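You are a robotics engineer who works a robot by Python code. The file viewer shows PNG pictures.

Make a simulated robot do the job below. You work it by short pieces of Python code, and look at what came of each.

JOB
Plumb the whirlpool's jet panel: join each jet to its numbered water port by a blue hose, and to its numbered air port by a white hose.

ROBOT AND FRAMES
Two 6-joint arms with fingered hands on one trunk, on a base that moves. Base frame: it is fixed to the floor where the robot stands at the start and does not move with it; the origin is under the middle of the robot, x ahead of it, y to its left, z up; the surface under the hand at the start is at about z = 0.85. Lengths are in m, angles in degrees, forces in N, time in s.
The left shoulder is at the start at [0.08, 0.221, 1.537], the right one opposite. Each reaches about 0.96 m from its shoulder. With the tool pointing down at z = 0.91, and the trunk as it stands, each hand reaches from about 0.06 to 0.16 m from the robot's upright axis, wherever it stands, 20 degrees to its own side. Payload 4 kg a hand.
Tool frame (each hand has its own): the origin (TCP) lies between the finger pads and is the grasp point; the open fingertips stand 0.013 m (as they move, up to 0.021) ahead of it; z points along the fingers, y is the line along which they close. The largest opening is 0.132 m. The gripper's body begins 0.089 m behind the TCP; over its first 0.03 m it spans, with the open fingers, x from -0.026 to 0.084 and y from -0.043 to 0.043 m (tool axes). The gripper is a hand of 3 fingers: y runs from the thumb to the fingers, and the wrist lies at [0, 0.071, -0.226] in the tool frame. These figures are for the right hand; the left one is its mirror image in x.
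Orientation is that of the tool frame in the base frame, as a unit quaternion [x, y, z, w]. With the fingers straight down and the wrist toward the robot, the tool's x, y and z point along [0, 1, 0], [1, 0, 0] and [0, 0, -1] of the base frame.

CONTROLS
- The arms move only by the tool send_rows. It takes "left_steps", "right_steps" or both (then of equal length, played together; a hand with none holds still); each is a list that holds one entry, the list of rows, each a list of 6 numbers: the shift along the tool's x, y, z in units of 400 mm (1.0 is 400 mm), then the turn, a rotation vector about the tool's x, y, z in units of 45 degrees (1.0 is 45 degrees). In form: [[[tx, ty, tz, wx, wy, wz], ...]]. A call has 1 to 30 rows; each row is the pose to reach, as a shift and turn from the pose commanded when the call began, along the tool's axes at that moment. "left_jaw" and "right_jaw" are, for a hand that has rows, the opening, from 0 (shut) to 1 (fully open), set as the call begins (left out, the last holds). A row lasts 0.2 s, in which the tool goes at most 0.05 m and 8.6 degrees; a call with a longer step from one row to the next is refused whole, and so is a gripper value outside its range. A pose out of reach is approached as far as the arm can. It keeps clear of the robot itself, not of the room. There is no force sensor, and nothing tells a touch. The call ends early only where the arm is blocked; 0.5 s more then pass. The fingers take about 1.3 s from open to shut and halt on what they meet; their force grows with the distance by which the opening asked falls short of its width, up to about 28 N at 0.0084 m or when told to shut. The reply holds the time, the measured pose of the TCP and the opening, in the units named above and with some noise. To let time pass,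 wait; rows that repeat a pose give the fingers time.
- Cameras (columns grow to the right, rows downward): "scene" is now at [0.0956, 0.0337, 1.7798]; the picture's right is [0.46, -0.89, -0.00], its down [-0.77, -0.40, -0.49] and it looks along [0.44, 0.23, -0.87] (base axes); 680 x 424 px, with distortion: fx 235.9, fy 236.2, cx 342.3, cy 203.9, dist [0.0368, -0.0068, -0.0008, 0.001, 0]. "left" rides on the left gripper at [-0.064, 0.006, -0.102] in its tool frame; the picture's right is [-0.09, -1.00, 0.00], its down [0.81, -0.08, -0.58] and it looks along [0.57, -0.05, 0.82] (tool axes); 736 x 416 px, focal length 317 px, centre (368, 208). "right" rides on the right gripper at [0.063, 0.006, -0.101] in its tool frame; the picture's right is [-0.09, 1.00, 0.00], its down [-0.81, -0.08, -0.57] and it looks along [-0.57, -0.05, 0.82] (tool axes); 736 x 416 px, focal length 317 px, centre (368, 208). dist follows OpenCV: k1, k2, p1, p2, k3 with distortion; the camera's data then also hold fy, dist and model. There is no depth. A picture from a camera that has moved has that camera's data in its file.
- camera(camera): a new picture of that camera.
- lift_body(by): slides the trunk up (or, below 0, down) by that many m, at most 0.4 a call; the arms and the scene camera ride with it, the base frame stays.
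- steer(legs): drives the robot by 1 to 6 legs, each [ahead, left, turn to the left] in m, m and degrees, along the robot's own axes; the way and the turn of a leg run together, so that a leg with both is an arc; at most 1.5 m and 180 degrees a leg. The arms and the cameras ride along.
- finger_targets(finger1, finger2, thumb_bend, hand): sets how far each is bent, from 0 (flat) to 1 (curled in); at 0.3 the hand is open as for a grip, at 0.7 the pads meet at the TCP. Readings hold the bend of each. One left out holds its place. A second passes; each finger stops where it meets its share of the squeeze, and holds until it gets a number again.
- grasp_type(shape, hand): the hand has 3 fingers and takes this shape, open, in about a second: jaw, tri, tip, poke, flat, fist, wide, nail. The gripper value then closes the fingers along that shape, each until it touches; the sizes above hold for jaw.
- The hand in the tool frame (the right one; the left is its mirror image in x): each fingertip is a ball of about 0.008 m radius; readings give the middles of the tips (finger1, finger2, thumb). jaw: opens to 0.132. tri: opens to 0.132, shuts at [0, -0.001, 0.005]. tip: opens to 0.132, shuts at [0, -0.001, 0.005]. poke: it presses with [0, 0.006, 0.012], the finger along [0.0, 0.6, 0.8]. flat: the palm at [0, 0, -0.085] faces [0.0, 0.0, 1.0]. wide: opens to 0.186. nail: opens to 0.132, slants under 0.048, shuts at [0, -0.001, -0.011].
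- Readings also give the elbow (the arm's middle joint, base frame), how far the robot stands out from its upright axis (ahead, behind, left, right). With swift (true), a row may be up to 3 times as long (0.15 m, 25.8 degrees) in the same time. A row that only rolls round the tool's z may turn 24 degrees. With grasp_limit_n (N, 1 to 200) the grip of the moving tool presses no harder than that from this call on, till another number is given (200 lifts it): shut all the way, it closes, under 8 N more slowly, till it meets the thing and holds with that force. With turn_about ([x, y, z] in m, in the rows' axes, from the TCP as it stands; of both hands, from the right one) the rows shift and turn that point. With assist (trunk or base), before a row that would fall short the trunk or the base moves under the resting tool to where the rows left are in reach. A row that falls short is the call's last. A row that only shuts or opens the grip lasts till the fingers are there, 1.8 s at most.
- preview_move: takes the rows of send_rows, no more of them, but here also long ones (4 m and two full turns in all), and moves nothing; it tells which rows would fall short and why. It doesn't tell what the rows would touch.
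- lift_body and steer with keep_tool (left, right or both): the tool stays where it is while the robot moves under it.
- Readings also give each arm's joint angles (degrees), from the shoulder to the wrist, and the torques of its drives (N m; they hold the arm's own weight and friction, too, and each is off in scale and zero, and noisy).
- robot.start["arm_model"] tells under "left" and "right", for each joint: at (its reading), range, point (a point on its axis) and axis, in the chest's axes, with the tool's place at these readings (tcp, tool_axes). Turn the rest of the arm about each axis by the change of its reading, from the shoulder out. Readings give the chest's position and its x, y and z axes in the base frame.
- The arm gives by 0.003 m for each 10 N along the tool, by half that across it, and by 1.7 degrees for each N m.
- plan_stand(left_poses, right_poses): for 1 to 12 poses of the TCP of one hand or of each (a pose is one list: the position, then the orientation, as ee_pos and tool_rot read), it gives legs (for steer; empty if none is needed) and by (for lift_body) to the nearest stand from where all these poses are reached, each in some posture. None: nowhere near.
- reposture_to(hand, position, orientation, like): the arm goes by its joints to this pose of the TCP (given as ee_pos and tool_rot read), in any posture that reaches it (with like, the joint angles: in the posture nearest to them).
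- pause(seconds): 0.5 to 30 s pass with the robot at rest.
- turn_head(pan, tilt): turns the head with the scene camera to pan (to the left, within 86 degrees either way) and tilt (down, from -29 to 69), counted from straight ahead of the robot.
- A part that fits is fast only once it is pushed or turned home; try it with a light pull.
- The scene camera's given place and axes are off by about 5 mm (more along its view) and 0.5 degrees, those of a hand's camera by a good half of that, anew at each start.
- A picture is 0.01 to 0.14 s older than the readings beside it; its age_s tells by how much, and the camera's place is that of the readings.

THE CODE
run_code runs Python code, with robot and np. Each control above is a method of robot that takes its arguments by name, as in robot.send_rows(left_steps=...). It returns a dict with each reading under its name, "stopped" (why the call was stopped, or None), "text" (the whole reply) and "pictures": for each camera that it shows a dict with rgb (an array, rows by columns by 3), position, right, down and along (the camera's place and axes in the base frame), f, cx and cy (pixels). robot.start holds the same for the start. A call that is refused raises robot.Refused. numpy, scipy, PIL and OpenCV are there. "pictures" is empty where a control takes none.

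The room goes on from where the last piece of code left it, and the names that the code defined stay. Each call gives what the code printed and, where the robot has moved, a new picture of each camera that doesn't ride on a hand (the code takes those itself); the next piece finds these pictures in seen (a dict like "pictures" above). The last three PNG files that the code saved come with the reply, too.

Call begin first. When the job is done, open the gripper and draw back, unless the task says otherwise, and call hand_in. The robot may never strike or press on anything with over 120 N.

Request:
begin()

```text
The code runs in /workdir/runs/start0.
time: 0.0
left_ee_pos: [0.2917, 0.7264, 1.0045]
left_tool_rot: [0.707, 0.707, 0.0, 0.001]
left_finger_gap: 0.1318
left_shape: jaw
left_bend: [0.3, 0.3, 0.3]
left_fingertips: [[-0.0123, 0.0742, 0.0054], [0.0122, 0.0734, 0.0048], [0.0001, -0.0745, 0.0039]]
left_joint angles: [60.9, 32.3, 0.0, 62.6, -37.2, -112.0, -69.9]
left_joint torques: [0.34, 18.82, -0.46, 7.26, -0.41, -0.14, 0.0]
left_elbow: [0.1941, 0.4235, 1.2386]
right_ee_pos: [0.6509, -0.197, 0.9852]
right_tool_rot: [0.707, 0.707, -0.001, 0.001]
right_finger_gap: 0.132
right_shape: jaw
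right_bend: [0.3, 0.3, 0.3]
right_fingertips: [[0.0111, 0.0739, 0.0053], [-0.0114, 0.0736, 0.0047], [0.0003, -0.0746, 0.0041]]
right_joint angles: [-2.0, 51.6, 0.0, 24.2, 1.4, -115.7, 2.1]
right_joint torques: [-0.69, 27.56, -0.12, 2.81, -0.04, -0.29, -0.58]
right_elbow: [0.3984, -0.2117, 1.3334]
trunk travel left (down, up): [-0.789, 0.051]
robot x, y, heading: [-0.0017, 0.0013, 0.1]
stands out: [0.779, 0.29, 0.777, 0.293]
chest position: [0.0039, 0.003, 1.5363]
chest axes: [[1.0, 0.0, -0.0029], [0.0, 1.0, -0.0014], [0.0029, 0.0014, 1.0]]
head pan, tilt: [27.2, 60.3]
at 0 s; pictures: scene
```

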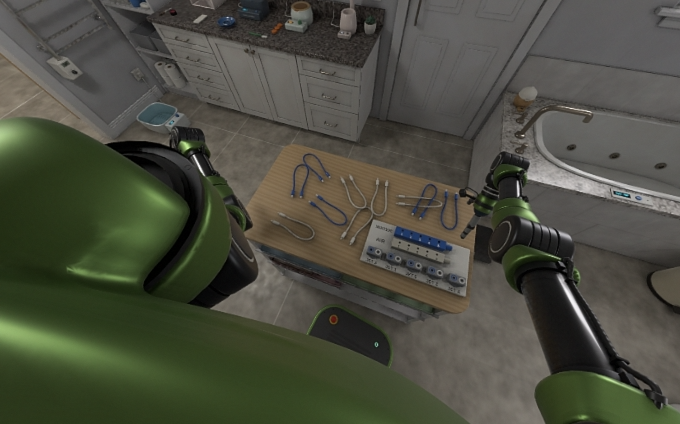

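```python
import numpy as np, cv2, json
from PIL import Image
print(robot.start.keys())
print(robot.start['arm_model'])
p=robot.start['pictures']['scene']
print({k:v for k,v in p.items() if k!='rgb'})
Image.fromarray(p['rgb'][120:340,230:510]).resize((1400,1100),Image.LANCZOS).save('s.png')
for c in ['left','right']:
    r=robot.camera(camera=c)
    q=r['pictures'][c]
    print({k:v for k,v in q.items() if k!='rgb'})
    Image.fromarray(q['rgb']).save(c+'.png')
```

```text
dict_keys(['stopped', 'text', 'time', 'left_ee_pos', 'left_tool_rot', 'left_finger_gap', 'left_shape', 'left_bend', 'left_fingertips', 'left_joint angles', 'left_joint torques', 'left_elbow', 'right_ee_pos', 'right_tool_rot', 'right_finger_gap', 'right_shape', 'right_bend', 'right_fingertips', 'right_joint angles', 'right_joint torques', 'right_elbow', 'trunk travel left (down, up)', 'robot x, y, heading', 'stands out', 'chest position', 'chest axes', 'head pan, tilt', 'pictures', 'arm_model'])
{'left': {'at': [60.91, 32.26, 0.0, 62.59, -37.2, -112.04, -69.95], 'range': [[-107.0, 107.0], [-66.0, 124.0], [0.0, 0.0], [2.0, 147.0], [-164.0, 164.0], [-115.0, 115.0], [-172.0, 172.0]], 'point': [[0.0752, 0.2185, 0.1043], [0.0755, 0.2186, 0.0007], [0.105, 0.2712, -0.0943], [0.1893, 0.422, -0.2955], [0.2439, 0.5202, -0.3238], [0.3565, 0.7226, -0.3035], [0.3118, 0.7227, -0.3573]], 'axis': [[-0.0029, -0.0014, 1.0], [0.8739, -0.4861, 0.0019], [0.0, 0.0, 0.0], [0.8739, -0.4861, 0.0019], [-0.4841, -0.8706, -0.0873], [0.7227, -0.3417, -0.6008], [0.6389, -0.0014, 0.7693]], 'slides': [False, False, False, False, False, False, False], 'tcp': [0.287, 0.7231, -0.5295], 'tool_axes': [[-0.0001, 1.0, 0.0019], [1.0, 0.0001, 0.0051], [0.0051, 0.0019, -1.0]]}, 'right': {'at': [-1.98, 51.63, 0.0, 24.19, 1.43, -115.71, 2.13], 'range':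 [[-107.0, 107.0], [-66.0, 124.0], [0.0, 0.0], [2.0, 147.0], [-164.0, 164.0], [-115.0, 115.0], [-172.0, 172.0]], 'point': [[0.0752, -0.2232, 0.1037], [0.0755, -0.223, 0.0], [0.1639, -0.2199, -0.0695], [0.3935, -0.2118, -0.202], [0.4904, -0.2083, -0.2653], [0.7159, -0.2005, -0.3217], [0.6712, -0.2004, -0.3755]], 'axis': [[0.0029, 0.0014, -1.0], [0.0345, -0.9994, -0.0013], [0.0, 0.0, 0.0], [0.0345, -0.9994, -0.0013], [0.9697, 0.0338, -0.2421], [0.0285, -0.9993, -0.0255], [-0.6394, 0.0014, -0.7689]], 'slides': [False, False, False, False, False, False, False], 'tcp': [0.6462, -0.2001, -0.5476], 'tool_axes': [[0.0, 1.0, 0.0018], [1.0, -0.0001, 0.0044], [0.0044, 0.0018, -1.0]]}}
{'position': array([0.0956, 0.0337, 1.7798]), 'right': array([ 4.576e-01, -8.892e-01, -1.000e-04]), 'down': array([-0.7741, -0.3983, -0.492 ]), 'along': array([ 0.4375,  0.2252, -0.8706]), 'f': 235.9, 'cx': 342.3, 'cy': 203.9, 'fy': 236.2, 'dist': array([ 0.0368, -0.0068, -0.0008,  0.001 ,  0.    ]), 'model': 'radial', 'age_s': 0.136}
{'position': array([0.2981, 0.662 , 1.1049]), 'right': array([-9.955e-01, -9.450e-02,  6.000e-04]), 'down': array([-0.0769,  0.8147,  0.5748]), 'along': array([-0.0548,  0.5722, -0.8183]), 'f': 316.9, 'cx': 368.0, 'cy': 208.0, 'age_s': 0.137}
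{'position': array([ 0.6573, -0.1335,  1.0871]), 'right': array([ 0.9957, -0.0933, -0.0011]), 'down': array([-0.0756, -0.8137,  0.5763]), 'along': array([-0.0547, -0.5737, -0.8172]), 'f': 316.9, 'cx': 368.0, 'cy': 208.0, 'age_s': 0.133}
at 0 s; pictures: s.png, left.png, right.png
```

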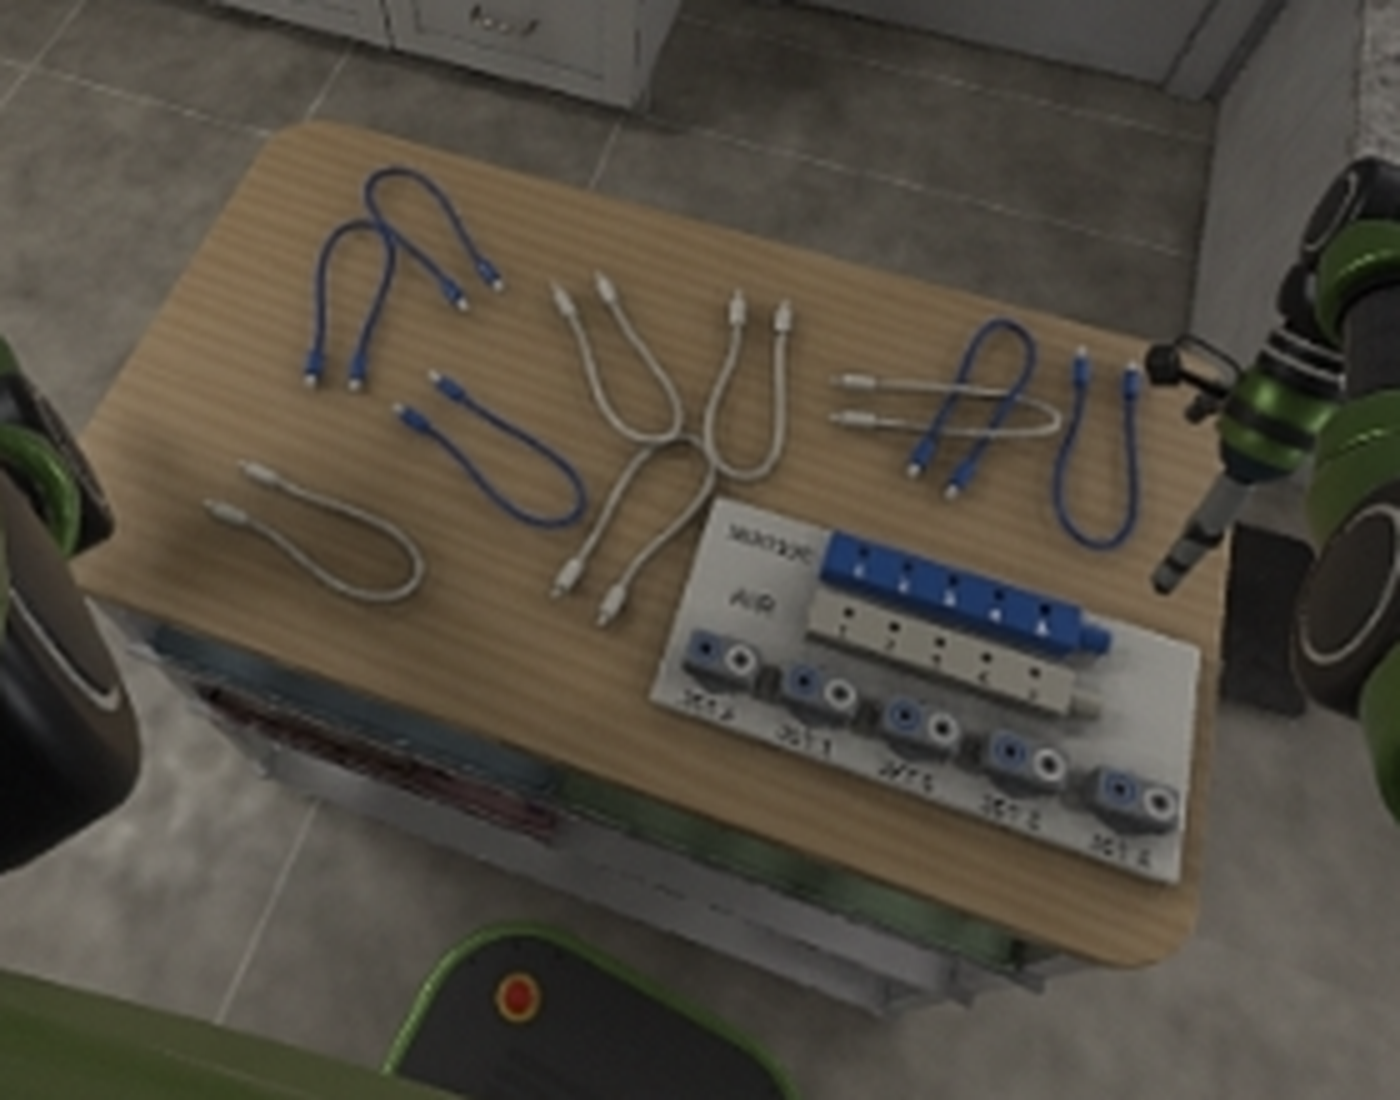

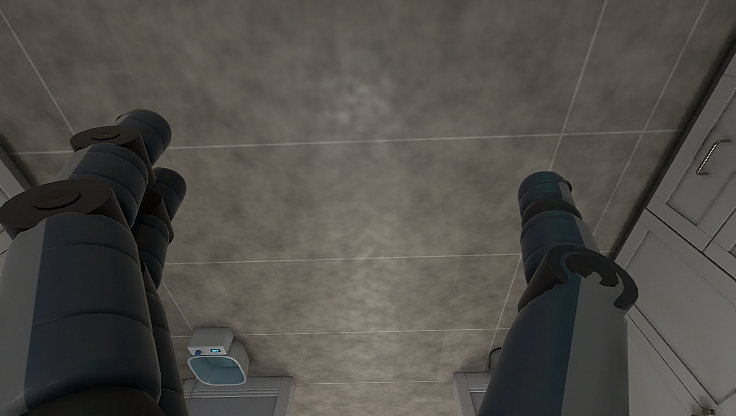

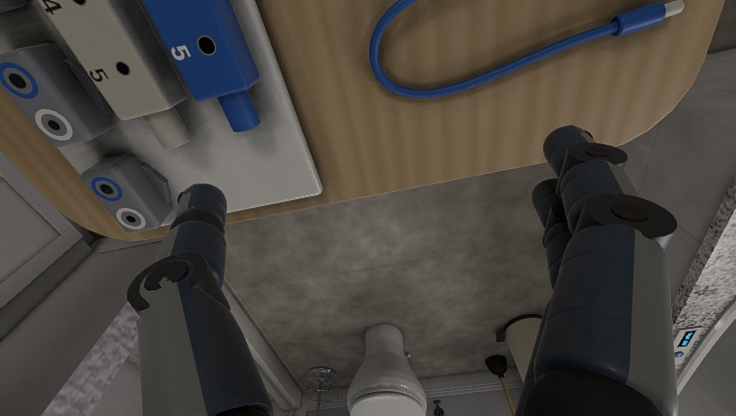

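```python
import time
lib = r'''
import numpy as np, cv2, time
from PIL import Image, ImageDraw
from scipy.spatial.transform import Rotation as Rot, Slerp
np.set_printoptions(precision=4,suppress=True,linewidth=150)
A=np.array
def unit(v):
    v=A(v,float); return v/np.linalg.norm(v)
def ray(p,u,v):
    if 'dist' in p and p['dist'] is not None:
        K=A([[p['f'],0,p['cx']],[0,p.get('fy',p['f']),p['cy']],[0,0,1]])
        x,y=cv2.undistortPoints(A([[[u,v]]],float),K,A(p['dist']))[0,0]
    else:
        x,y=(u-p['cx'])/p['f'],(v-p['cy'])/p['f']
    return unit(A(p['along'])+x*A(p['right'])+y*A(p['down']))
def onz(p,u,v,z):
    d=ray(p,u,v); o=A(p['position']); return o+d*(z-o[2])/d[2]
def proj(p,X):
    X=A(X,float); d=X-A(p['position'])
    z=d@A(p['along']); x=d@A(p['right'])/z; y=d@A(p['down'])/z
    if 'dist' in p and p['dist'] is not None:
        k1,k2,p1,p2,k3=p['dist']; r2=x*x+y*y; s=1+k1*r2+k2*r2*r2+k3*r2**3
        x,y=x*s+2*p1*x*y+p2*(r2+2*x*x), y*s+p1*(r2+2*y*y)+2*p2*x*y
    return np.stack([p['cx']+p['f']*x,p['cy']+p.get('fy',p['f'])*y],-1)
def tri(obs):
    M=np.zeros((3,3));b=np.zeros(3)
    for p,u,v in obs:
        d=ray(p,u,v);Q=np.eye(3)-np.outer(d,d);M+=Q;b+=Q@A(p['position'])
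    X=np.linalg.solve(M,b)
    return X,[proj(p,X)-A([u,v]) for p,u,v in obs]
def save(p,name,box=None,s=2,gam=0.75,marks=None,grid=None):
    im=p['rgb']
    if box is None: box=(0,0,im.shape[1],im.shape[0])
    x0,y0,x1,y1=[int(round(b)) for b in box]
    im=(255*(im/255.)**gam).astype(np.uint8)
    I=Image.fromarray(im).crop((x0,y0,x1,y1)).resize((int((x1-x0)*s),int((y1-y0)*s)),Image.BICUBIC)
    D=ImageDraw.Draw(I)
    if grid:
        for x in range((x0//grid+1)*grid,x1,grid):
            X=(x+.5-x0)*s; D.line([X,0,X,8],fill=(255,255,0)); D.text((X+2,8),str(x),fill=(255,255,0))
        for y in range((y0//grid+1)*grid,y1,grid):
            Y=(y+.5-y0)*s; D.line([0,Y,8,Y],fill=(255,255,0)); D.text((10,Y-5),str(y),fill=(255,255,0))
    if marks is not None:
        for m in marks:
            X,Y=(m[0]+.5-x0)*s,(m[1]+.5-y0)*s
            D.line([X-4,Y,X+4,Y],fill=(255,0,0));D.line([X,Y-4,X,Y+4],fill=(255,0,0))
    if name: I.save(name+'.png')
    return I
'''
open('lib.py','w').write(lib); exec(lib)
p=robot.start['pictures']['scene']
def S(u,v,z=0.85): return onz(p,230+u/5-.4,120+v/5-.4,z)
for n,uv in dict(pFL=(718,500),pFR=(1198,652),pNR=(1176,882),pNL=(652,695),tFL=(285,120),tNL=(40,560),tNR=(1160,970),tFR=(1235,360)).items(): print(n,S(*uv))
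for n,uv in dict(w1=(863,552),w5=(1045,610),a1=(848,612),a5=(1034,672),j1=(706,649),j1a=(740,659),j5=(1119,789),j5a=(1159,802)).items(): print(n,S(*uv,0.89))
for uv in [(315,365),(357,370),(487,272),(453,292),(450,385),(413,420),(260,473),(228,513),(565,303),(607,290),(738,310),(784,318),(568,575),(612,602),(857,380),(857,417),(922,455),(960,478),(1081,370),(1131,385)]: print(uv,S(*uv,.857))
```

```text
pFL [0.5546 0.1185 0.85  ]
pFR [ 0.607  -0.2785  0.85  ]
pNR [ 0.4235 -0.3022  0.85  ]
pNL [0.3722 0.0966 0.85  ]
tFL [0.7523 0.7016 0.85  ]
tNL [0.2411 0.6059 0.85  ]
tNR [ 0.3594 -0.3052  0.85  ]
tFR [ 0.9032 -0.2459  0.85  ]
w1 [ 0.5458 -0.0084  0.89  ]
w5 [ 0.5647 -0.1522  0.89  ]
a1 [ 0.4919 -0.0156  0.89  ]
a5 [ 0.5116 -0.1586  0.89  ]
j1 [0.4125 0.0719 0.89  ]
j1a [0.4173 0.0452 0.89  ]
j5 [ 0.4543 -0.2373  0.89  ]
j5a [ 0.4585 -0.2649  0.89  ]
(315, 365) [0.5076 0.5036 0.857 ]
(357, 370) [0.5207 0.4663 0.857 ]
(487, 272) [0.6729 0.4141 0.857 ]
(453, 292) [0.6374 0.4315 0.857 ]
(450, 385) [0.5459 0.3822 0.857 ]
(413, 420) [0.4988 0.3934 0.857 ]
(260, 473) [0.3917 0.485  0.857 ]
(228, 513) [0.3472 0.4874 0.857 ]
(565, 303) [0.6751 0.3304 0.857 ]
(607, 290) [0.7069 0.3015 0.857 ]
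(738, 310) [0.7427 0.1808 0.857 ]
(784, 318) [0.754  0.1387 0.857 ]
(568, 575) [0.43   0.2016 0.857 ]
(612, 602) [0.4254 0.1584 0.857 ]
(857, 380) [0.7207 0.0538 0.857 ]
(857, 417) [0.684  0.0402 0.857 ]
(922, 455) [ 0.6736 -0.0239  0.857 ]
(960, 478) [ 0.667  -0.0604  0.857 ]
(1081, 370) [ 0.8235 -0.1234  0.857 ]
(1131, 385) [ 0.828  -0.1674  0.857 ]
at 0 s; pictures: none, as the robot has not moved
```

```python
lib2 = r'''
ST={}
def upd(r):
    ST.update({k:v for k,v in r.items() if k not in('pictures',)}); return r
def pose(h):
    return A(ST[h+'_ee_pos'],float), Rot.from_quat(ST[h+'_tool_rot'])
def frame(z,x):
    z=unit(z); x=A(x,float); x=unit(x-z*(x@z)); return Rot.from_matrix(np.stack([x,np.cross(z,x),z],1))
def mkrows(p0,R0,wps,vs=0.04,vr=7.5):
    """wps: list of (pos,Rot); returns list of absolute poses"""
    out=[];pa,Ra=p0,R0
    for pb,Rb in wps:
        pb=A(pb,float); rv=(Ra.inv()*Rb).as_rotvec()
        n=max(1,int(np.ceil(max(np.linalg.norm(pb-pa)/vs,np.degrees(np.linalg.norm(rv))/vr)-1e-9)))
        for i in range(1,n+1): out.append((pa+(pb-pa)*i/n,Ra*Rot.from_rotvec(rv*i/n)))
        pa,Ra=pb,Rb
    return out
def torows(p0,R0,ps):
    return [list(map(float,np.r_[R0.inv().apply(p-p0)/0.4,np.degrees((R0.inv()*R).as_rotvec())/45])) for p,R in ps]
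def cam(c):
    r=upd(robot.camera(camera=c)); q=dict(r['pictures'][c])
    if c!='scene':
        q['tp'],q['tR']=pose(c)
    return q
def stat(h):
    p,R=pose(h); M=R.as_matrix()
    print(h,'p',p,'x',M[:,0].round(2),'z',M[:,2].round(2),'gap',ST[h+'_finger_gap'],'q',ST[h+'_joint angles'],'t',ST['time'])
CMD={}
def sync(h): CMD[h]=pose(h)
def move(h,wps,jaw=None,vs=0.04,vr=7.5,quiet=False,hold=0,**kw):
    if isinstance(wps,tuple): wps=[wps]
    p0,R0=CMD[h]
    ps=mkrows(p0,R0,wps,vs,vr); ps+= [ps[-1]]*hold
    ok=True
    while ps:
        ch,ps=ps[:30],ps[30:]
        p0,R0=CMD[h]
        a={h+'_steps':[torows(p0,R0,ch)]}
        if jaw is not None: a[h+'_jaw']=float(jaw); jaw=None
        r=upd(robot.send_rows(**a,**kw))
        if r['stopped']:
            print('STOPPED',r['stopped']); sync(h); ok=False; break
        CMD[h]=ch[-1]
    p,R=pose(h)
    e=p-CMD[h][0]; er=np.degrees((R*CMD[h][1].inv()).as_rotvec())
    if not quiet: stat(h); print('   err mm',(e*1000).round(1),'deg',er.round(1))
    return ok
def prev(h,wps,vs=0.1,vr=20):
    if isinstance(wps,tuple): wps=[wps]
    p0,R0=CMD[h]; ps=mkrows(p0,R0,wps,vs,vr)
    r=robot.preview_move(**{h+'_steps':[torows(p0,R0,ps[:30])]})
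    return r['text']
'''
open('lib2.py','w').write(lib2); exec(lib2)
upd(robot.start); sync('left'); sync('right')
Rd=frame([0,0,-1],[0,1,0])
Rv=frame([0,np.sin(np.radians(35)),-np.cos(np.radians(35))],[0,1,0])
print(prev('right',[([0.65,-0.2,1.08],Rd),([0.5,-0.1,1.05],Rv)]))
```

```text
right hand would fall short: row 1, 2, 3 (row 1: joint 5 at its end (1 is at the shoulder); short by 0.093 m and 0.0 degrees; no clear posture reaches the last pose from here; it does with the base 0.0 m ahead and -0.3 to the left; with assist the robot looks for a place from which the rows are in reach)
right fingertips at the last pose, as now bent (base frame): [[0.573, -0.089, 1.055], [0.573, -0.108, 1.041], [0.424, -0.099, 1.049]]
at 0 s; pictures: scene
```

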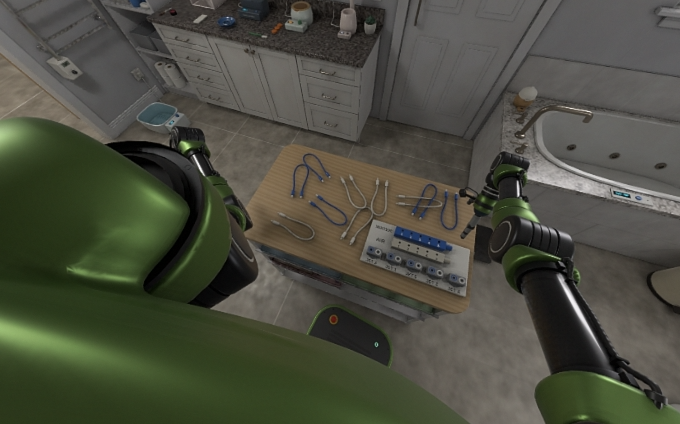

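```python
lib3 = r'''
AM=robot.start['arm_model']
JI=[0,1,3,4,5,6]
class Arm:
    def __init__(s,h):
        m=AM[h]; s.at=A(m['at'])[JI]; s.rng=A(m['range'])[JI]; s.pt=A(m['point'])[JI]
        s.ax=A([unit(m['axis'][i]) for i in JI]); s.tcp=A(m['tcp']); s.R0=Rot.from_matrix(A(m['tool_axes']).T).as_matrix()
        s.K=[A([[0,-a[2],a[1]],[a[2],0,-a[0]],[-a[1],a[0],0]]) for a in s.ax]; s.K2=[k@k for k in s.K]
        s.w0=s.pt[4]; s.wt=s.R0.T@(s.w0-s.tcp)
    def rj(s,i,q):
        t=np.radians(q-s.at[i]); return np.eye(3)+np.sin(t)*s.K[i]+(1-np.cos(t))*s.K2[i]
    def fk(s,q,full=False):
        R=np.eye(3);t=np.zeros(3);axs=[];pts=[]
        for i in range(6):
            axs.append(R@s.ax[i]);pts.append(R@s.pt[i]+t)
            Ri=s.rj(i,q[i]); t=t+R@(s.pt[i]-Ri@s.pt[i]); R=R@Ri
        p=R@s.tcp+t; Rt=R@s.R0
        return (p,Rt,A(axs),A(pts)) if full else (p,Rt)
    def ik(s,p,R,q0,it=40):
        q=A(q0,float).copy()
        for k in range(it):
            pc,Rc,axs,pts=s.fk(q,True)
            E=R@Rc.T
            e=np.r_[p-pc,0.3*Rot.from_matrix(E).as_rotvec()]
            if np.linalg.norm(e)<2e-5: return q,True
            J=np.r_[np.cross(axs,pc-pts).T,0.3*axs.T]
            dq=np.linalg.solve(J.T@J+1e-5*np.eye(6),J.T@e)
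            m=np.abs(dq).max()
            if m>0.5: dq*=0.5/m
            q+=np.degrees(dq)
        return q,False
    def ikall(s,p,R):
        """closed form on the wrist centre; returns both wrist flips"""
        w=p+R@s.wt
        sh=s.pt[1]; d=w-sh
        d0=s.w0-sh; az0=np.arctan2(d0[1],d0[0])
        az=np.arctan2(d[1],d[0]); q1=s.at[0]+np.degrees(az-az0)*np.sign(s.ax[0][2])
        q1=(q1+180)%360-180
        def pl(v): return A([v[0]*np.cos(az0)+v[1]*np.sin(az0),v[2]])
        u=pl(s.pt[2]-sh); f=pl(s.w0-s.pt[2]); L1=np.linalg.norm(u);L2=np.linalg.norm(f)
        r=A([np.hypot(d[0],d[1]),d[2]]); D=np.linalg.norm(r)
        if D>L1+L2-1e-3 or D<abs(L1-L2)+1e-3: return []
        a=np.arccos((L1*L1+D*D-L2*L2)/(2*L1*D)); b=np.arccos((L2*L2+D*D-L1*L1)/(2*L2*D))
        th=np.arctan2(r[1],r[0]); au=th-a; af=th+b
        au0=np.arctan2(u[1],u[0]); af0=np.arctan2(f[1],f[0])
        q2=s.at[1]+np.degrees(au-au0); q3=s.at[2]+np.degrees((af-au)-(af0-au0))
        R3=s.rj(0,q1)@s.rj(1,q2)@s.rj(2,q3)
        M=R3.T@R@s.R0.T   # = r4 r5 r6
        a4,a5,a6=s.ax[3:]
        t=M@a6
        g0=np.arctan2(np.cross(a4,a6)@a5,a4@a6)  # angle at reference
        g=np.arccos(np.clip(a4@t,-1,1)); out=[]
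        for gg in (g,-g):
            q5=s.at[4]+np.degrees(gg-g0)
            v=s.rj(4,q5)@a6
            vp=v-a4*(a4@v); tp=t-a4*(a4@t)
            q4=s.at[3]+np.degrees(np.arctan2(np.cross(vp,tp)@a4,vp@tp))
            N=(s.rj(3,q4)@s.rj(4,q5)).T@M
            y=N@a5; q6=s.at[5]+np.degrees(np.arctan2(np.cross(a5,y)@a6,a5@y))
            q=A([q1,q2,q3,q4,q5,q6]); out.append((q+180)%360-180)
        return out
    def margin(s,q): return np.minimum(q-s.rng[:,0],s.rng[:,1]-q).min()
ARM={h:Arm(h) for h in('left','right')}
def chest():
    return A(ST['chest position']),A(ST['chest axes']).T
def qnow(h): return A(ST[h+'_joint angles'])[JI]
def iks(h,p,R,ch=None):
    c,C=ch if ch is not None else chest()
    Rm=R.as_matrix() if isinstance(R,Rot) else R
    return [(q,ARM[h].margin(q)) for q in ARM[h].ikall(C.T@(A(p)-c),C.T@Rm)]
def fkw(h,q,ch=None):
    c,C=ch if ch is not None else chest()
    p,R=ARM[h].fk(q); return C@p+c,Rot.from_matrix(C@R)
'''
open('lib3.py','w').write(lib3); exec(lib3)
for h in ARM:
    print(ARM[h].wt, fkw(h,qnow(h))[0],pose(h)[0], qnow(h), iks(h,*pose(h)))
    for k in range(3):
        q=np.random.uniform(ARM[h].rng[:,0],ARM[h].rng[:,1])*0.7
        q[2]=abs(q[2])+5
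        print(q, iks(h,*fkw(h,q)))
```

```text
[-0.0001  0.0707 -0.2256] [0.2897 0.7259 1.0054] [0.2917 0.7264 1.0045] [  60.9   32.3   62.6  -37.2 -112.   -69.9] [(array([ 60.7632,  32.7611,  61.6632, 142.9178, 111.879 , 110.3624]), np.float64(3.1209601450142372)), (array([  60.7632,   32.7611,   61.6632,  -37.0768, -111.8802,  -69.6276]), np.float64(3.1198139527264885))]
[-60.4055  42.9364  80.0292 -50.7102  14.4083  45.1922] [(array([-60.3178,  42.7858,  80.0542, -50.4672,  14.5445,  44.9905]), np.float64(46.682174030499056)), (array([ -60.3178,   42.7858,   80.0542,  129.5071,  -14.5457, -134.9825]), np.float64(34.49294033812231))]
[-33.7577  11.9959  42.7783   4.3519 -31.55   -80.1202] [(array([ -33.4492,   11.9251,   42.8022, -175.4005,   31.5214,   99.3791]), np.float64(-11.40049617830175)), (array([-33.4492,  11.9251,  42.8022,   4.589 , -31.5225, -80.6074]), np.float64(40.802186287914395))]
[ -7.9896  73.3081 106.2904  77.2952  57.8257  58.289 ] [(array([ -7.9832,  73.3092, 106.301 ,  77.3089,  57.8229,  58.2755]), np.float64(40.69897855599595)), (array([  -7.9832,   73.3092,  106.301 , -102.6943,  -57.824 , -121.7155]), np.float64(40.69897855599595))]
[ 0.      0.0707 -0.2256] [ 0.6483 -0.1978  0.9868] [ 0.6509 -0.197   0.9852] [  -2.    51.6   24.2    1.4 -115.7    2.1] []
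[ 12.315  -46.119   20.0912  32.6037  71.5347 -69.9819] [(array([-167.4946,   26.6131,   20.1292, -149.3904,   89.2919,  -59.1114]), np.float64(-60.49459058613428)), (array([-167.4946,   26.6131,   20.1292,   30.6078,  -89.2936,  120.8925]), np.float64(-60.49459058613428))]
[  41.3629   37.1275   21.4     -35.815    -7.4924 -100.5405] [(array([ 41.248 ,  37.057 ,  21.3655, 143.213 ,   7.4631,  80.5007]), np.float64(19.36551110130108)), (array([ 41.248 ,  37.057 ,  21.3655, -36.8296,  -7.4647, -99.4565]), np.float64(19.36551110130108))]
[ 46.3861  51.6414  50.4383  87.6425 -51.796  -88.3442] [(array([ 46.3654,  51.5453,  50.4084, -92.258 ,  51.769 ,  91.4902]), np.float64(48.40835067769069)), (array([ 46.3654,  51.5453,  50.4084,  87.7367, -51.7706, -88.5035]), np.float64(48.40835067769069))]
at 0 s; pictures: none, as the robot has not moved
```

```python
def Rtilt(h,az,tilt,up=True):
    """fingers lean toward azimuth az by tilt from straight down; camera on upper side if up"""
    a=np.radians(az);t=np.radians(tilt); d=A([np.cos(a),np.sin(a),0])
    z=d*np.sin(t)+A([0,0,-np.cos(t)]); x=d*np.cos(t)+A([0,0,np.sin(t)])
    sg=(1 if h=='right' else -1)*(1 if up else -1)
    return frame(z,sg*x)
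c,C=chest()
for dz in (0,-0.15,-0.3):
  for P in ([0.5,-0.1,1.05],[0.7,-0.05,1.0],[0.5,-0.1,0.9]):
    for up,tilt in((True,35),(True,60),(False,30),(False,60)):
        s=''
        for az in range(-180,180,30):
            so=iks('right',P,Rtilt('right',az,tilt,up),(c+[0,0,dz],C))
            s+='%5d'%max([m for q,m in so]) if so else '    .'
        print(dz,P,up,tilt,s)
```

```text
0 [0.5, -0.1, 1.05] True 35   -17   -3   11   29   15   26   26   15   -8  -26  -33  -28
0 [0.5, -0.1, 1.05] True 60     .    .    7   25   45   21   29   30   -1  -23  -30    .
0 [0.5, -0.1, 1.05] False 30    -1  -16  -28  -34  -27  -11   10   27   26    7   25   14
0 [0.5, -0.1, 1.05] False 60     .    .    .  -30  -24   -3   27   29   25   44   27    8
0 [0.7, -0.05, 1.0] True 35     .    .    .   20   16   47   55   31   15    .    .    .
0 [0.7, -0.05, 1.0] True 60     .    .    .    .   40   25   69   43    .    .    .    .
0 [0.7, -0.05, 1.0] False 30     .    .    .    .    .   15   28   50   49    8   31    .
0 [0.7, -0.05, 1.0] False 60     .    .    .    .    .    .   42   69   27   41    .    .
0 [0.5, -0.1, 0.9] True 35     .   19   28   35   24   41   51   31    8   -4   -2    .
0 [0.5, -0.1, 0.9] True 60     .    .    .   34   59   53   48   39   10    .    .    .
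0 [0.5, -0.1, 0.9] False 30    18   11    5   -5   -5    5   27   52   50   15   30   31
0 [0.5, -0.1, 0.9] False 60     .    .    .    .    .    9   37   48   52   59   37    .
-0.15 [0.5, -0.1, 1.05] True 35   -32  -16    0   12   13   10    9    0  -19  -38  -54  -48
-0.15 [0.5, -0.1, 1.05] True 60   -34  -18   -1   16   27   12    7   15   -8  -30  -50  -50
-0.15 [0.5, -0.1, 1.05] False 30   -14  -30  -46  -55  -41  -23   -4   11   10   14   13    0
-0.15 [0.5, -0.1, 1.05] False 60   -17  -33  -49  -51  -32   -9   16    7   11   26   17    0
-0.15 [0.7, -0.05, 1.0] True 35     .    .    .   28    9   44   36   16   -2    .    .    .
-0.15 [0.7, -0.05, 1.0] True 60     .    .    .   25   38   44   45   32    5    .    .    .
-0.15 [0.7, -0.05, 1.0] False 30     .    .    .    .    .   -4   13   31   43   10   23   27
-0.15 [0.7, -0.05, 1.0] False 60     .    .    .    .    .    5   32   46   46   37   27    .
-0.15 [0.5, -0.1, 0.9] True 35   -17   -3   11   29   15   26   26   15   -8  -26  -33  -28
-0.15 [0.5, -0.1, 0.9] True 60     .    .    7   25   45   21   29   30   -1  -23  -30    .
-0.15 [0.5, -0.1, 0.9] False 30    -1  -16  -28  -34  -27  -11   10   27   26    7   25   14
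-0.15 [0.5, -0.1, 0.9] False 60     .    .    .  -30  -24   -3   27   29   25   44   27    8
-0.3 [0.5, -0.1, 1.05] True 35   -37  -22   -9   -1    1   -1   -4  -10  -21  -37  -53  -53
-0.3 [0.5, -0.1, 1.05] True 60   -40  -22   -5    9   16    0   -6    3   -8  -26  -45  -55
-0.3 [0.5, -0.1, 1.05] False 30   -21  -35  -51  -55  -40  -25  -14   -8   -5   -1   -2   -9
-0.3 [0.5, -0.1, 1.05] False 60   -21  -39  -55  -47  -27   -9    4   -6   -1   15   10   -4
-0.3 [0.7, -0.05, 1.0] True 35     .    .   14   22   17   27   18    4  -12  -26    .    .
-0.3 [0.7, -0.05, 1.0] True 60     .    .    .   27   30   38   32   22    0  -21    .    .
-0.3 [0.7, -0.05, 1.0] False 30     .    .    .    .  -27  -14    1   15   24   16   22   13
-0.3 [0.7, -0.05, 1.0] False 60     .    .    .    .  -21   -1   22   32   38   30   27    .
-0.3 [0.5, -0.1, 0.9] True 35   -32  -16    0   12   13   10    9    0  -19  -38  -54  -48
-0.3 [0.5, -0.1, 0.9] True 60   -34  -18   -1   16   27   12    7   15   -8  -30  -50  -50
-0.3 [0.5, -0.1, 0.9] False 30   -14  -30  -46  -55  -41  -23   -4   11   10   14   13    0
-0.3 [0.5, -0.1, 0.9] False 60   -17  -33  -49  -51  -32   -9   16    7   11   26   17    0
at 0 s; pictures: none, as the robot has not moved
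```

```python
def check(h,wps,ch=None,start=None,q0=None,verbose=True):
    if isinstance(wps,tuple): wps=[wps]
    p0,R0=start or CMD[h]; q=qnow(h) if q0 is None else q0; mm=999; mj=0; tr=[]
    for p,R in mkrows(p0,R0,wps,0.02,4):
        so=iks(h,p,R,ch)
        if not so: 
            mm=min(mm,-99); tr.append(None); continue
        qn,m=min(so,key=lambda s:np.abs(s[0]-q).max())
        mj=max(mj,np.abs(qn-q).max()); q=qn; mm=min(mm,m); tr.append(q)
    if verbose: print('check margin %.0f maxstep %.0f'%(mm,mj),'end',q.round(0))
    return mm,mj,q
w=[([0.58,-0.19,0.99],Rtilt('right',45,15)*Rot.from_euler('z',0)),([0.5,-0.15,1.03],Rtilt('right',0,35))]
w=[([0.5,-0.15,1.03],Rtilt('right',0,35))]
check('right',w); print(prev('right',w,0.04,7.5))
```

```text
check margin -9 maxstep 9 end [  0. -13. 118.  42. -75.  77.]
right hand would fall short: row 1, 2, 3, 4, 5, 6, 7, 8, 9, 10, 11, 12, 13 (row 1: joint 5 at its end (1 is at the shoulder); short by 0.013 m and 7.0 degrees; another posture of the arm reaches the last pose; with assist the robot looks for a place from which the rows are in reach)
right fingertips at the last pose, as now bent (base frame): [[0.511, -0.225, 1.035], [0.492, -0.225, 1.021], [0.501, -0.076, 1.029]]
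at 0 s; pictures: scene
```

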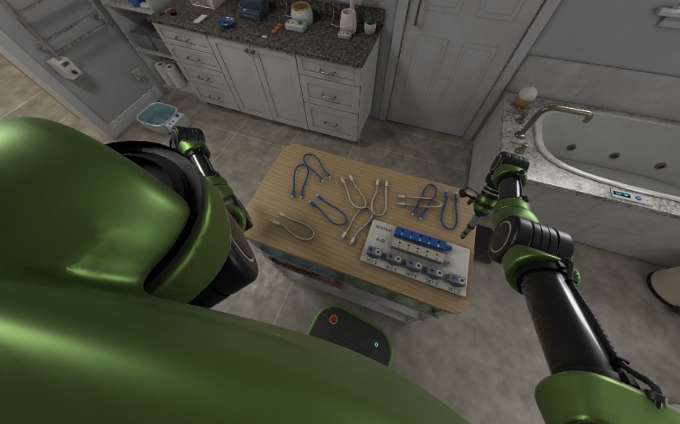

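```python
lib4 = r'''
def jpath(h,p,R,flip=None,start=None,q0=None,n=24,ch=None):
    p0,R0=start or CMD[h]; q0=qnow(h) if q0 is None else q0
    so=iks(h,p,R,ch)
    so=[s for s in so if s[1]>0]
    if not so: raise Exception('no ik')
    q1,m=min(so,key=lambda s:np.abs(s[0]-q0).max())
    pa,Ra=fkw(h,q0,ch); pb,Rb=fkw(h,q1,ch)
    n=max(2,int(np.abs(q1-q0).max()/5))
    out=[]
    for i in range(1,n+1):
        t=i/n; pp,RR=fkw(h,q0+(q1-q0)*t,ch)
        RR=Rot.from_rotvec((1-t)*(R0*Ra.inv()).as_rotvec()+t*(R*Rb.inv()).as_rotvec())*RR
        out.append((pp+(1-t)*(p0-pa)+t*(A(p)-pb),RR))
    return out,q1
'''
open('lib4.py','w').write(lib4); exec(lib4)
w,q1=jpath('right',[0.5,-0.15,1.03],Rtilt('right',0,35))
print(q1); print(A([x[0] for x in w]))
if min(x[0][2] for x in w)>0.97:
    move('right',w)
    a1=cam('right'); save(a1,'a',grid=50)
```

```text
[  0.0799 -13.2508 118.3061  41.7886 -74.9072  76.8162]
[[ 0.6557 -0.1953  0.9708]
 [ 0.6588 -0.1937  0.9585]
 [ 0.6602 -0.1921  0.9483]
 [ 0.6599 -0.1905  0.9401]
 [ 0.6578 -0.189   0.934 ]
 [ 0.6541 -0.1873  0.9299]
 [ 0.6486 -0.1856  0.9278]
 [ 0.6415 -0.1838  0.9277]
 [ 0.6329 -0.1819  0.9294]
 [ 0.6227 -0.1797  0.9331]
 [ 0.6111 -0.1772  0.9387]
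 [ 0.5983 -0.1745  0.9461]
 [ 0.5842 -0.1715  0.9554]
 [ 0.5691 -0.168   0.9665]
 [ 0.553  -0.1642  0.9796]
 [ 0.536  -0.1599  0.9945]
 [ 0.5183 -0.1552  1.0113]
 [ 0.5    -0.15    1.03  ]]
at 0 s; pictures: none, as the robot has not moved
```

```python
w=[([0.68,-0.197,1.01],frame([np.sin(.35),0,-np.cos(.35)],[0,1,0])),([0.68,-0.197,1.03],Rtilt('right',0,35)),([0.5,-0.15,1.03],Rtilt('right',0,35))]
check('right',w); t=prev('right',w,0.04,7.5); print(t)
if 'short' not in t:
    move('right',w)
    a1=cam('right'); save(a1,'a',grid=50)
```

```text
check margin -3 maxstep 9 end [  0. -13. 118.  42. -75.  77.]
right hand would fall short: row 1, 2, 3, 4, 5, 6, 7, 8, 9, 10, 11 (row 1: joint 5 at its end (1 is at the shoulder); short by 0.011 m and 6.0 degrees; another posture of the arm reaches the last pose; with assist the robot looks for a place from which the rows are in reach)
right fingertips at the last pose, as now bent (base frame): [[0.511, -0.225, 1.035], [0.492, -0.225, 1.021], [0.501, -0.076, 1.029]]
at 0 s; pictures: scene
```

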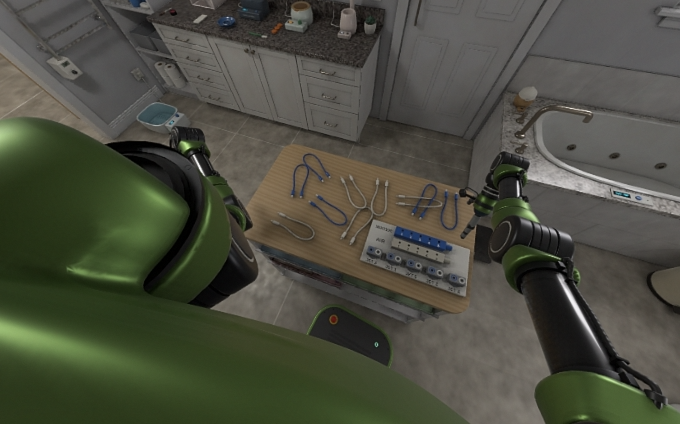

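```python
q=qnow('right'); w=[]
for k in range(1,6):
    qq=q.copy(); qq[4]+=6*k; qq[1]-=1.5*k; qq[2]+=3*k; w.append(fkw('right',qq))
print(w[-1][0])
w+=[([0.7,-0.197,1.03],Rtilt('right',0,35)),([0.5,-0.15,1.03],Rtilt('right',0,35))]
check('right',w); t=prev('right',w,0.04,7.5); print(t)
if 'short' not in t:
    move('right',w)
    a1=cam('right'); save(a1,'a',grid=50)
```

```text
[ 0.784  -0.1936  0.994 ]
check margin 3 maxstep 4 end [  0. -13. 118.  42. -75.  77.]
every row is in reach
right fingertips at the last pose, as now bent (base frame): [[0.511, -0.225, 1.035], [0.492, -0.225, 1.021], [0.501, -0.076, 1.029]]
right p [ 0.5009 -0.1503  1.0315] x [0.82 0.   0.58] z [ 0.58  0.   -0.82] gap 0.132 q [0.5, -13.7, 0.0, 118.8, 42.1, -75.2, 76.3] t 5.5
   err mm [ 0.9 -0.3  1.5] deg [-0.  -0.2  0.1]
at 5 s; pictures: scene, a.png
```

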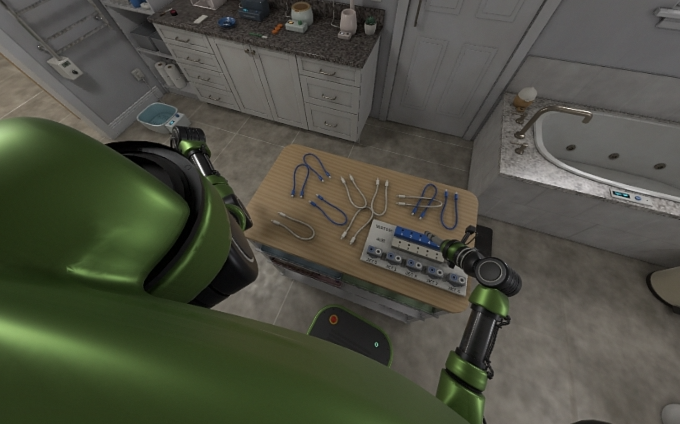

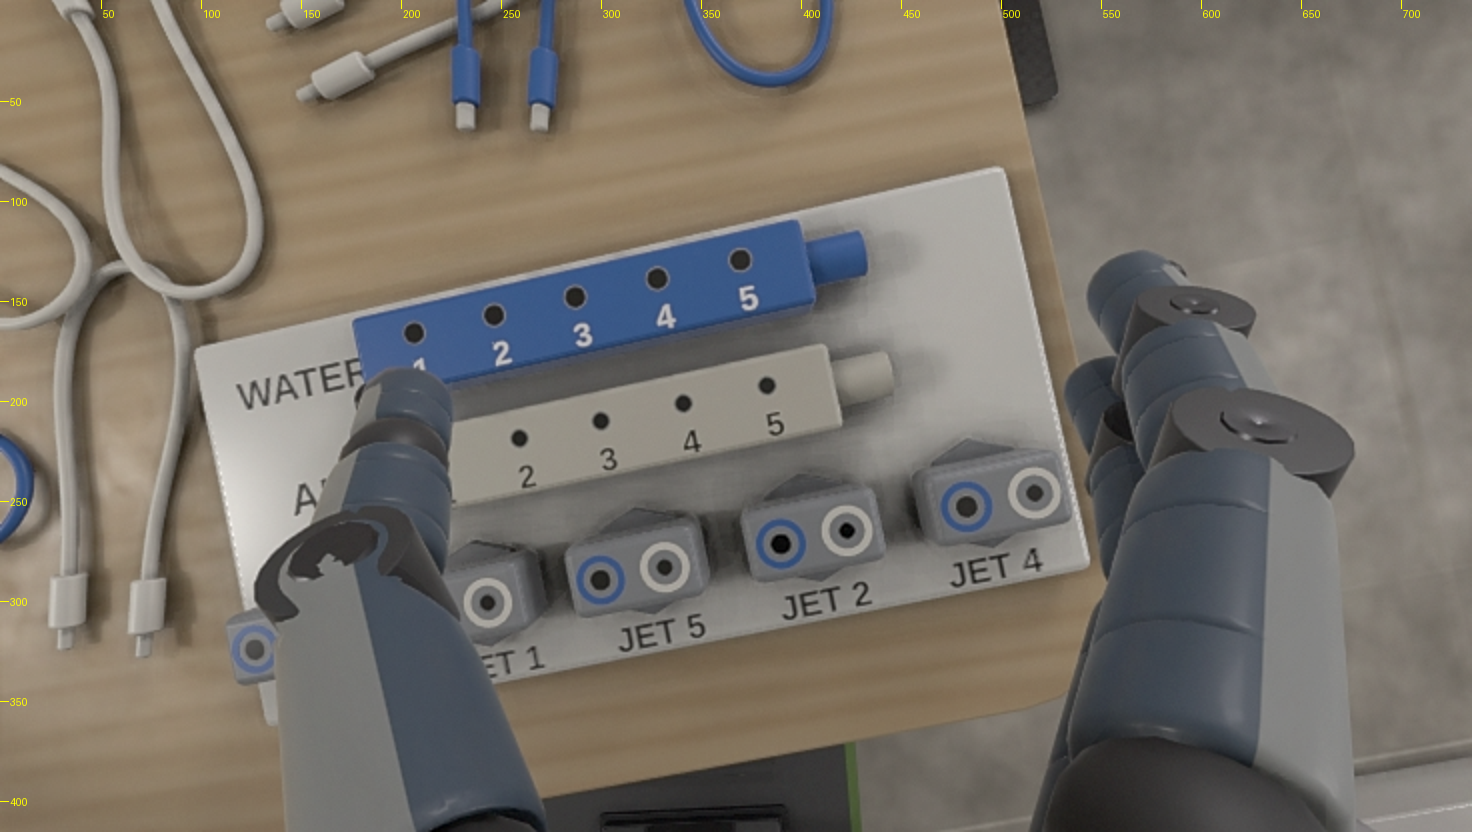

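```python
import pickle
V={'right':[a1],'left':[]}
def go(h,p,R,minz=None,**kw):
    w=[(A(p,float),R)]
    mm,mj,q=check(h,w,verbose=False)
    if mm<2 or mj>25:
        print('cartesian bad',mm,mj); w,q1=jpath(h,p,R)
        mz=min(x[0][2] for x in w)
        if mz<(minz or min(p[2],CMD[h][0][2])-0.02): raise Exception('dips %.3f'%mz)
    return move(h,w,**kw)
views=[([0.5,0.0,1.03],0,35),([0.47,-0.03,0.97],-20,35),([0.5,-0.2,0.97],20,35),([0.52,-0.1,1.0],0,60),([0.5,-0.1,0.98],-60,45),([0.48,-0.12,0.98],0,15)]
ims=[]
for P,az,t in views:
    go('right',P,Rtilt('right',az,t),quiet=True); robot.pause(seconds=0.5)
    V['right'].append(cam('right')); ims.append(save(V['right'][-1],None,s=1))
def sheet(ims,name,nc=2):
    w,h=ims[0].size; nr=(len(ims)+nc-1)//nc
    I=Image.new('RGB',(w*nc,h*nr))
    for i,m in enumerate(ims): I.paste(m,((i%nc)*w,(i//nc)*h))
    I.save(name+'.png')
sheet(ims,'a')
```

```text
cartesian bad -6.965147769390342 178.93366449327237
cartesian bad -10.60367609030311 173.46471527665057
at 26 s; pictures: scene, a.png
```

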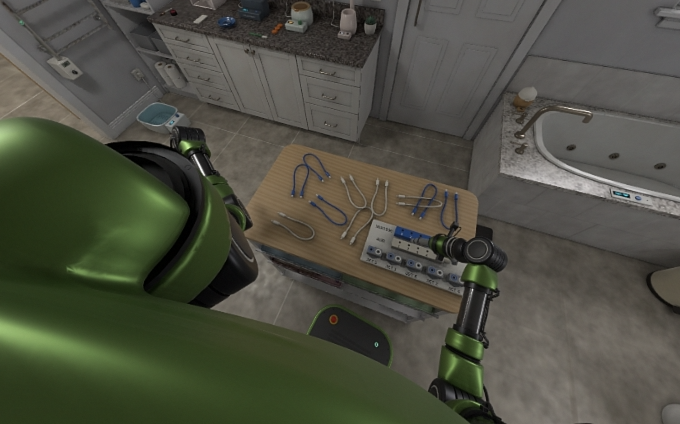

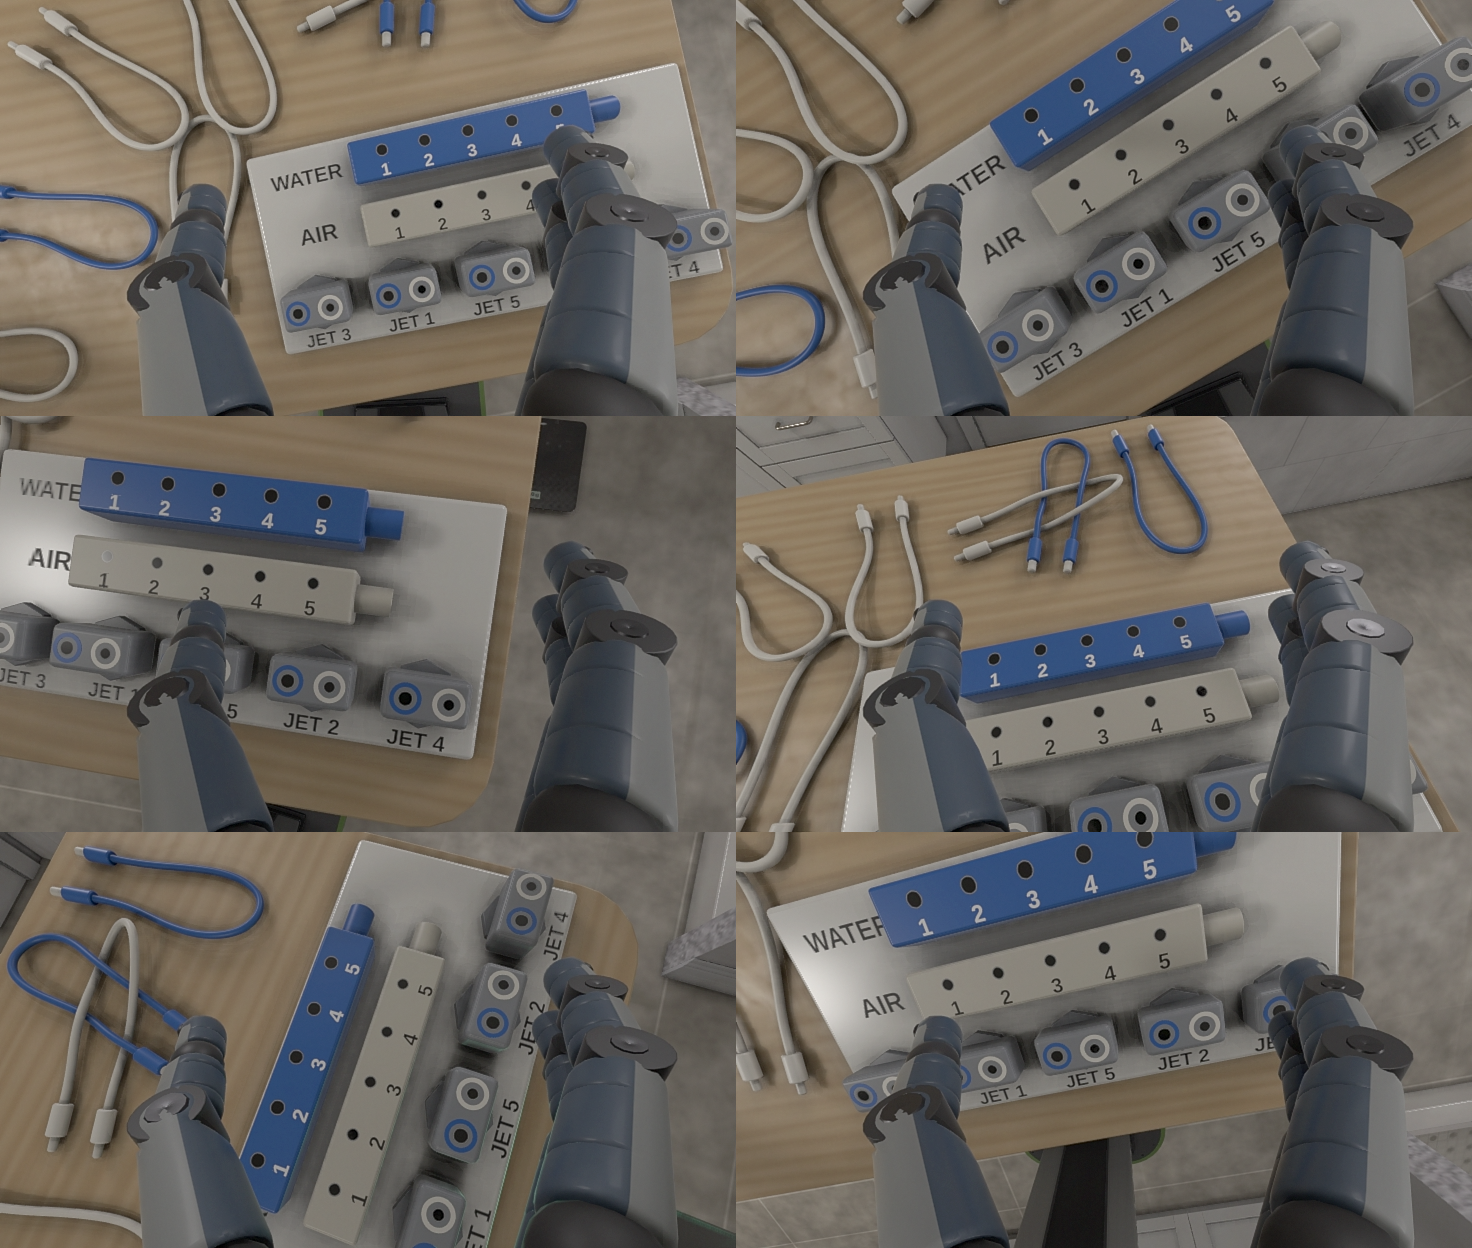

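```python
stat('right')
v=V['right']
man={'W1':[(0,207,166),(1,381,149)],'W5':[(0,370,130),(1,556,110)],'A2':[(0,260,219),(1,438,204)],'A5':[(0,383,192),(3,313,583-416)],
'J3b':[(0,127,325),(1,298,314)],'J4b':[(0,483,253),(3,405,698-416)],'J4w':[(0,517,246),(3,449,705-416)]}
X={}
for k,o in man.items():
    X[k],e=tri([(v[i],a,b) for i,a,b in o]); print(k,X[k],A(e).round(1).tolist())
SK={}
for i in range(5):
    SK['W%d'%(i+1)]=X['W1']+(X['W5']-X['W1'])*i/4
    SK['A%d'%(i+1)]=X['A2']+(X['A5']-X['A2'])*(i-1)/3
for i,j in enumerate([3,1,5,2,4]):
    SK['J%db'%j]=X['J3b']+(X['J4b']-X['J3b'])*i/4
    SK['J%dw'%j]=SK['J%db'%j]+X['J4w']-X['J4b']
def blob(p,Xw,rad=0.0045):
    uv=proj(p,Xw); dist=(Xw-p['position'])@p['along']; r=rad*p['f']/dist
    g=p['rgb'].astype(float).max(2); R=int(r*2.2+3)
    u0,v0=int(round(uv[0])),int(round(uv[1]))
    if u0<R or v0<R or u0>=g.shape[1]-R or v0>=g.shape[0]-R: return None
    w=g[v0-R:v0+R+1,u0-R:u0+R+1]; w=cv2.resize(w,None,fx=4,fy=4,interpolation=cv2.INTER_CUBIC)
    c=w[w.shape[0]//2-4:w.shape[0]//2+5,w.shape[0]//2-4:w.shape[0]//2+5]
    lo=np.median(c); hi=np.median(w)
    if hi-lo<25: return None
    m=(w<lo+0.45*(hi-lo)).astype(np.uint8)
    n,lab,stt,cen=cv2.connectedComponentsWithStats(m)
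    l=lab[w.shape[0]//2,w.shape[0]//2]
    if l==0: return None
    x,y,ww,hh,ar=stt[l]
    if x==0 or y==0 or x+ww==w.shape[1] or y+hh==w.shape[0]: return None
    cnt=max(cv2.findContours((lab==l).astype(np.uint8),cv2.RETR_EXTERNAL,cv2.CHAIN_APPROX_NONE)[0],key=len)
    if len(cnt)<8: return None
    (cx,cy),(a,b),an=cv2.fitEllipse(cnt)
    if abs(ar/(np.pi*a*b/4)-1)>0.15: return None
    return (cx+.5)/4-.5+u0-R,(cy+.5)/4-.5+v0-R,max(a,b)/4*dist/p['f']
OB=[]
for i,p in enumerate(v):
    for k,Xw in SK.items():
        b=blob(p,Xw)
        if b: OB.append(('right',i,k,b))
print(len(OB))
for k in SK:
    o=[(v[i],b[0],b[1]) for h,i,kk,b in OB if kk==k]
    if len(o)>1:
        Xw,e=tri(o); print(k,len(o),Xw,np.abs(e).max().round(1),np.round([b[2]*1000 for h,i,kk,b in OB if kk==k],1))
```

```text
right p [ 0.4773 -0.1216  0.983 ] x [ 0.97 -0.    0.26] z [ 0.26  0.01 -0.97] gap 0.132 q [-4.4, -6.3, 0.0, 109.3, 39.2, -85.7, 92.2] t 25.4
W1 [ 0.5404 -0.0072  0.8884] [[-0.2, -1.0], [0.1, 1.0]]
W5 [ 0.5591 -0.1484  0.889 ] [[-0.1, -1.3], [-0.1, 1.3]]
A2 [ 0.4918 -0.0501  0.8887] [[-0.1, -0.9], [0.1, 0.9]]
A5 [ 0.5069 -0.1554  0.8788] [[-0.0, -0.5], [-0.2, 0.6]]
J3b [0.4094 0.0719 0.8906] [[0.2, -1.0], [-0.0, 0.9]]
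J4b [ 0.4483 -0.2367  0.8754] [[-0.1, -0.3], [-0.0, 0.4]]
J4w [ 0.4514 -0.2675  0.8707] [[-0.0, 0.0], [-0.0, -0.0]]
74
W1 7 [ 0.5401 -0.0075  0.8873] 5.9 [ 8.2  8.2  8.4  8.6  9.   8.8 10.5]
A1 3 [ 0.4866 -0.0142  0.8887] 1.7 [6.8 6.8 7.2]
W2 7 [ 0.5449 -0.043   0.8872] 6.2 [ 8.2  8.3  8.4  8.5  8.2  8.6 10.1]
A2 5 [ 0.4917 -0.0495  0.8864] 1.5 [6.9 6.7 6.9 7.2 7. ]
W3 7 [ 0.5497 -0.0785  0.887 ] 6.4 [8.2 8.4 8.5 8.4 8.2 8.4 9.8]
A3 5 [ 0.4965 -0.0851  0.8863] 1.4 [6.9 7.  7.1 7.1 7. ]
W4 6 [ 0.5553 -0.1137  0.8864] 4.1 [8.2 8.4 8.6 8.4 8.1 8.3]
A4 5 [ 0.5014 -0.1207  0.8862] 1.5 [7.  7.3 7.2 7.2 7.1]
W5 5 [ 0.56   -0.1492  0.8873] 3.6 [8.2 8.5 8.4 8.5 8.3]
A5 3 [ 0.5061 -0.1562  0.8841] 1.2 [7.1 7.3 7.9]
J3b 4 [0.4083 0.0724 0.8896] 2.8 [8.6 8.3 8.6 9.1]
J1b 3 [ 0.4192 -0.0032  0.8866] 1.7 [8.4 8.5 8.7]
J5b 3 [ 0.4298 -0.0797  0.8898] 1.7 [8.7 8.6 9.1]
J5w 2 [ 0.4314 -0.1122  0.8759] 1.0 [6.9 7. ]
J2b 3 [ 0.4391 -0.157   0.8845] 1.1 [8.5 8.8 9.2]
J2w 2 [ 0.443  -0.1836  0.888 ] 0.1 [7.3 7.3]
J4b 2 [ 0.4483 -0.2366  0.8757] 0.3 [8.9 8.9]
J4w 2 [ 0.4518 -0.2665  0.8729] 0.2 [7.1 7. ]
at 26 s; pictures: none, as the robot has not moved
```

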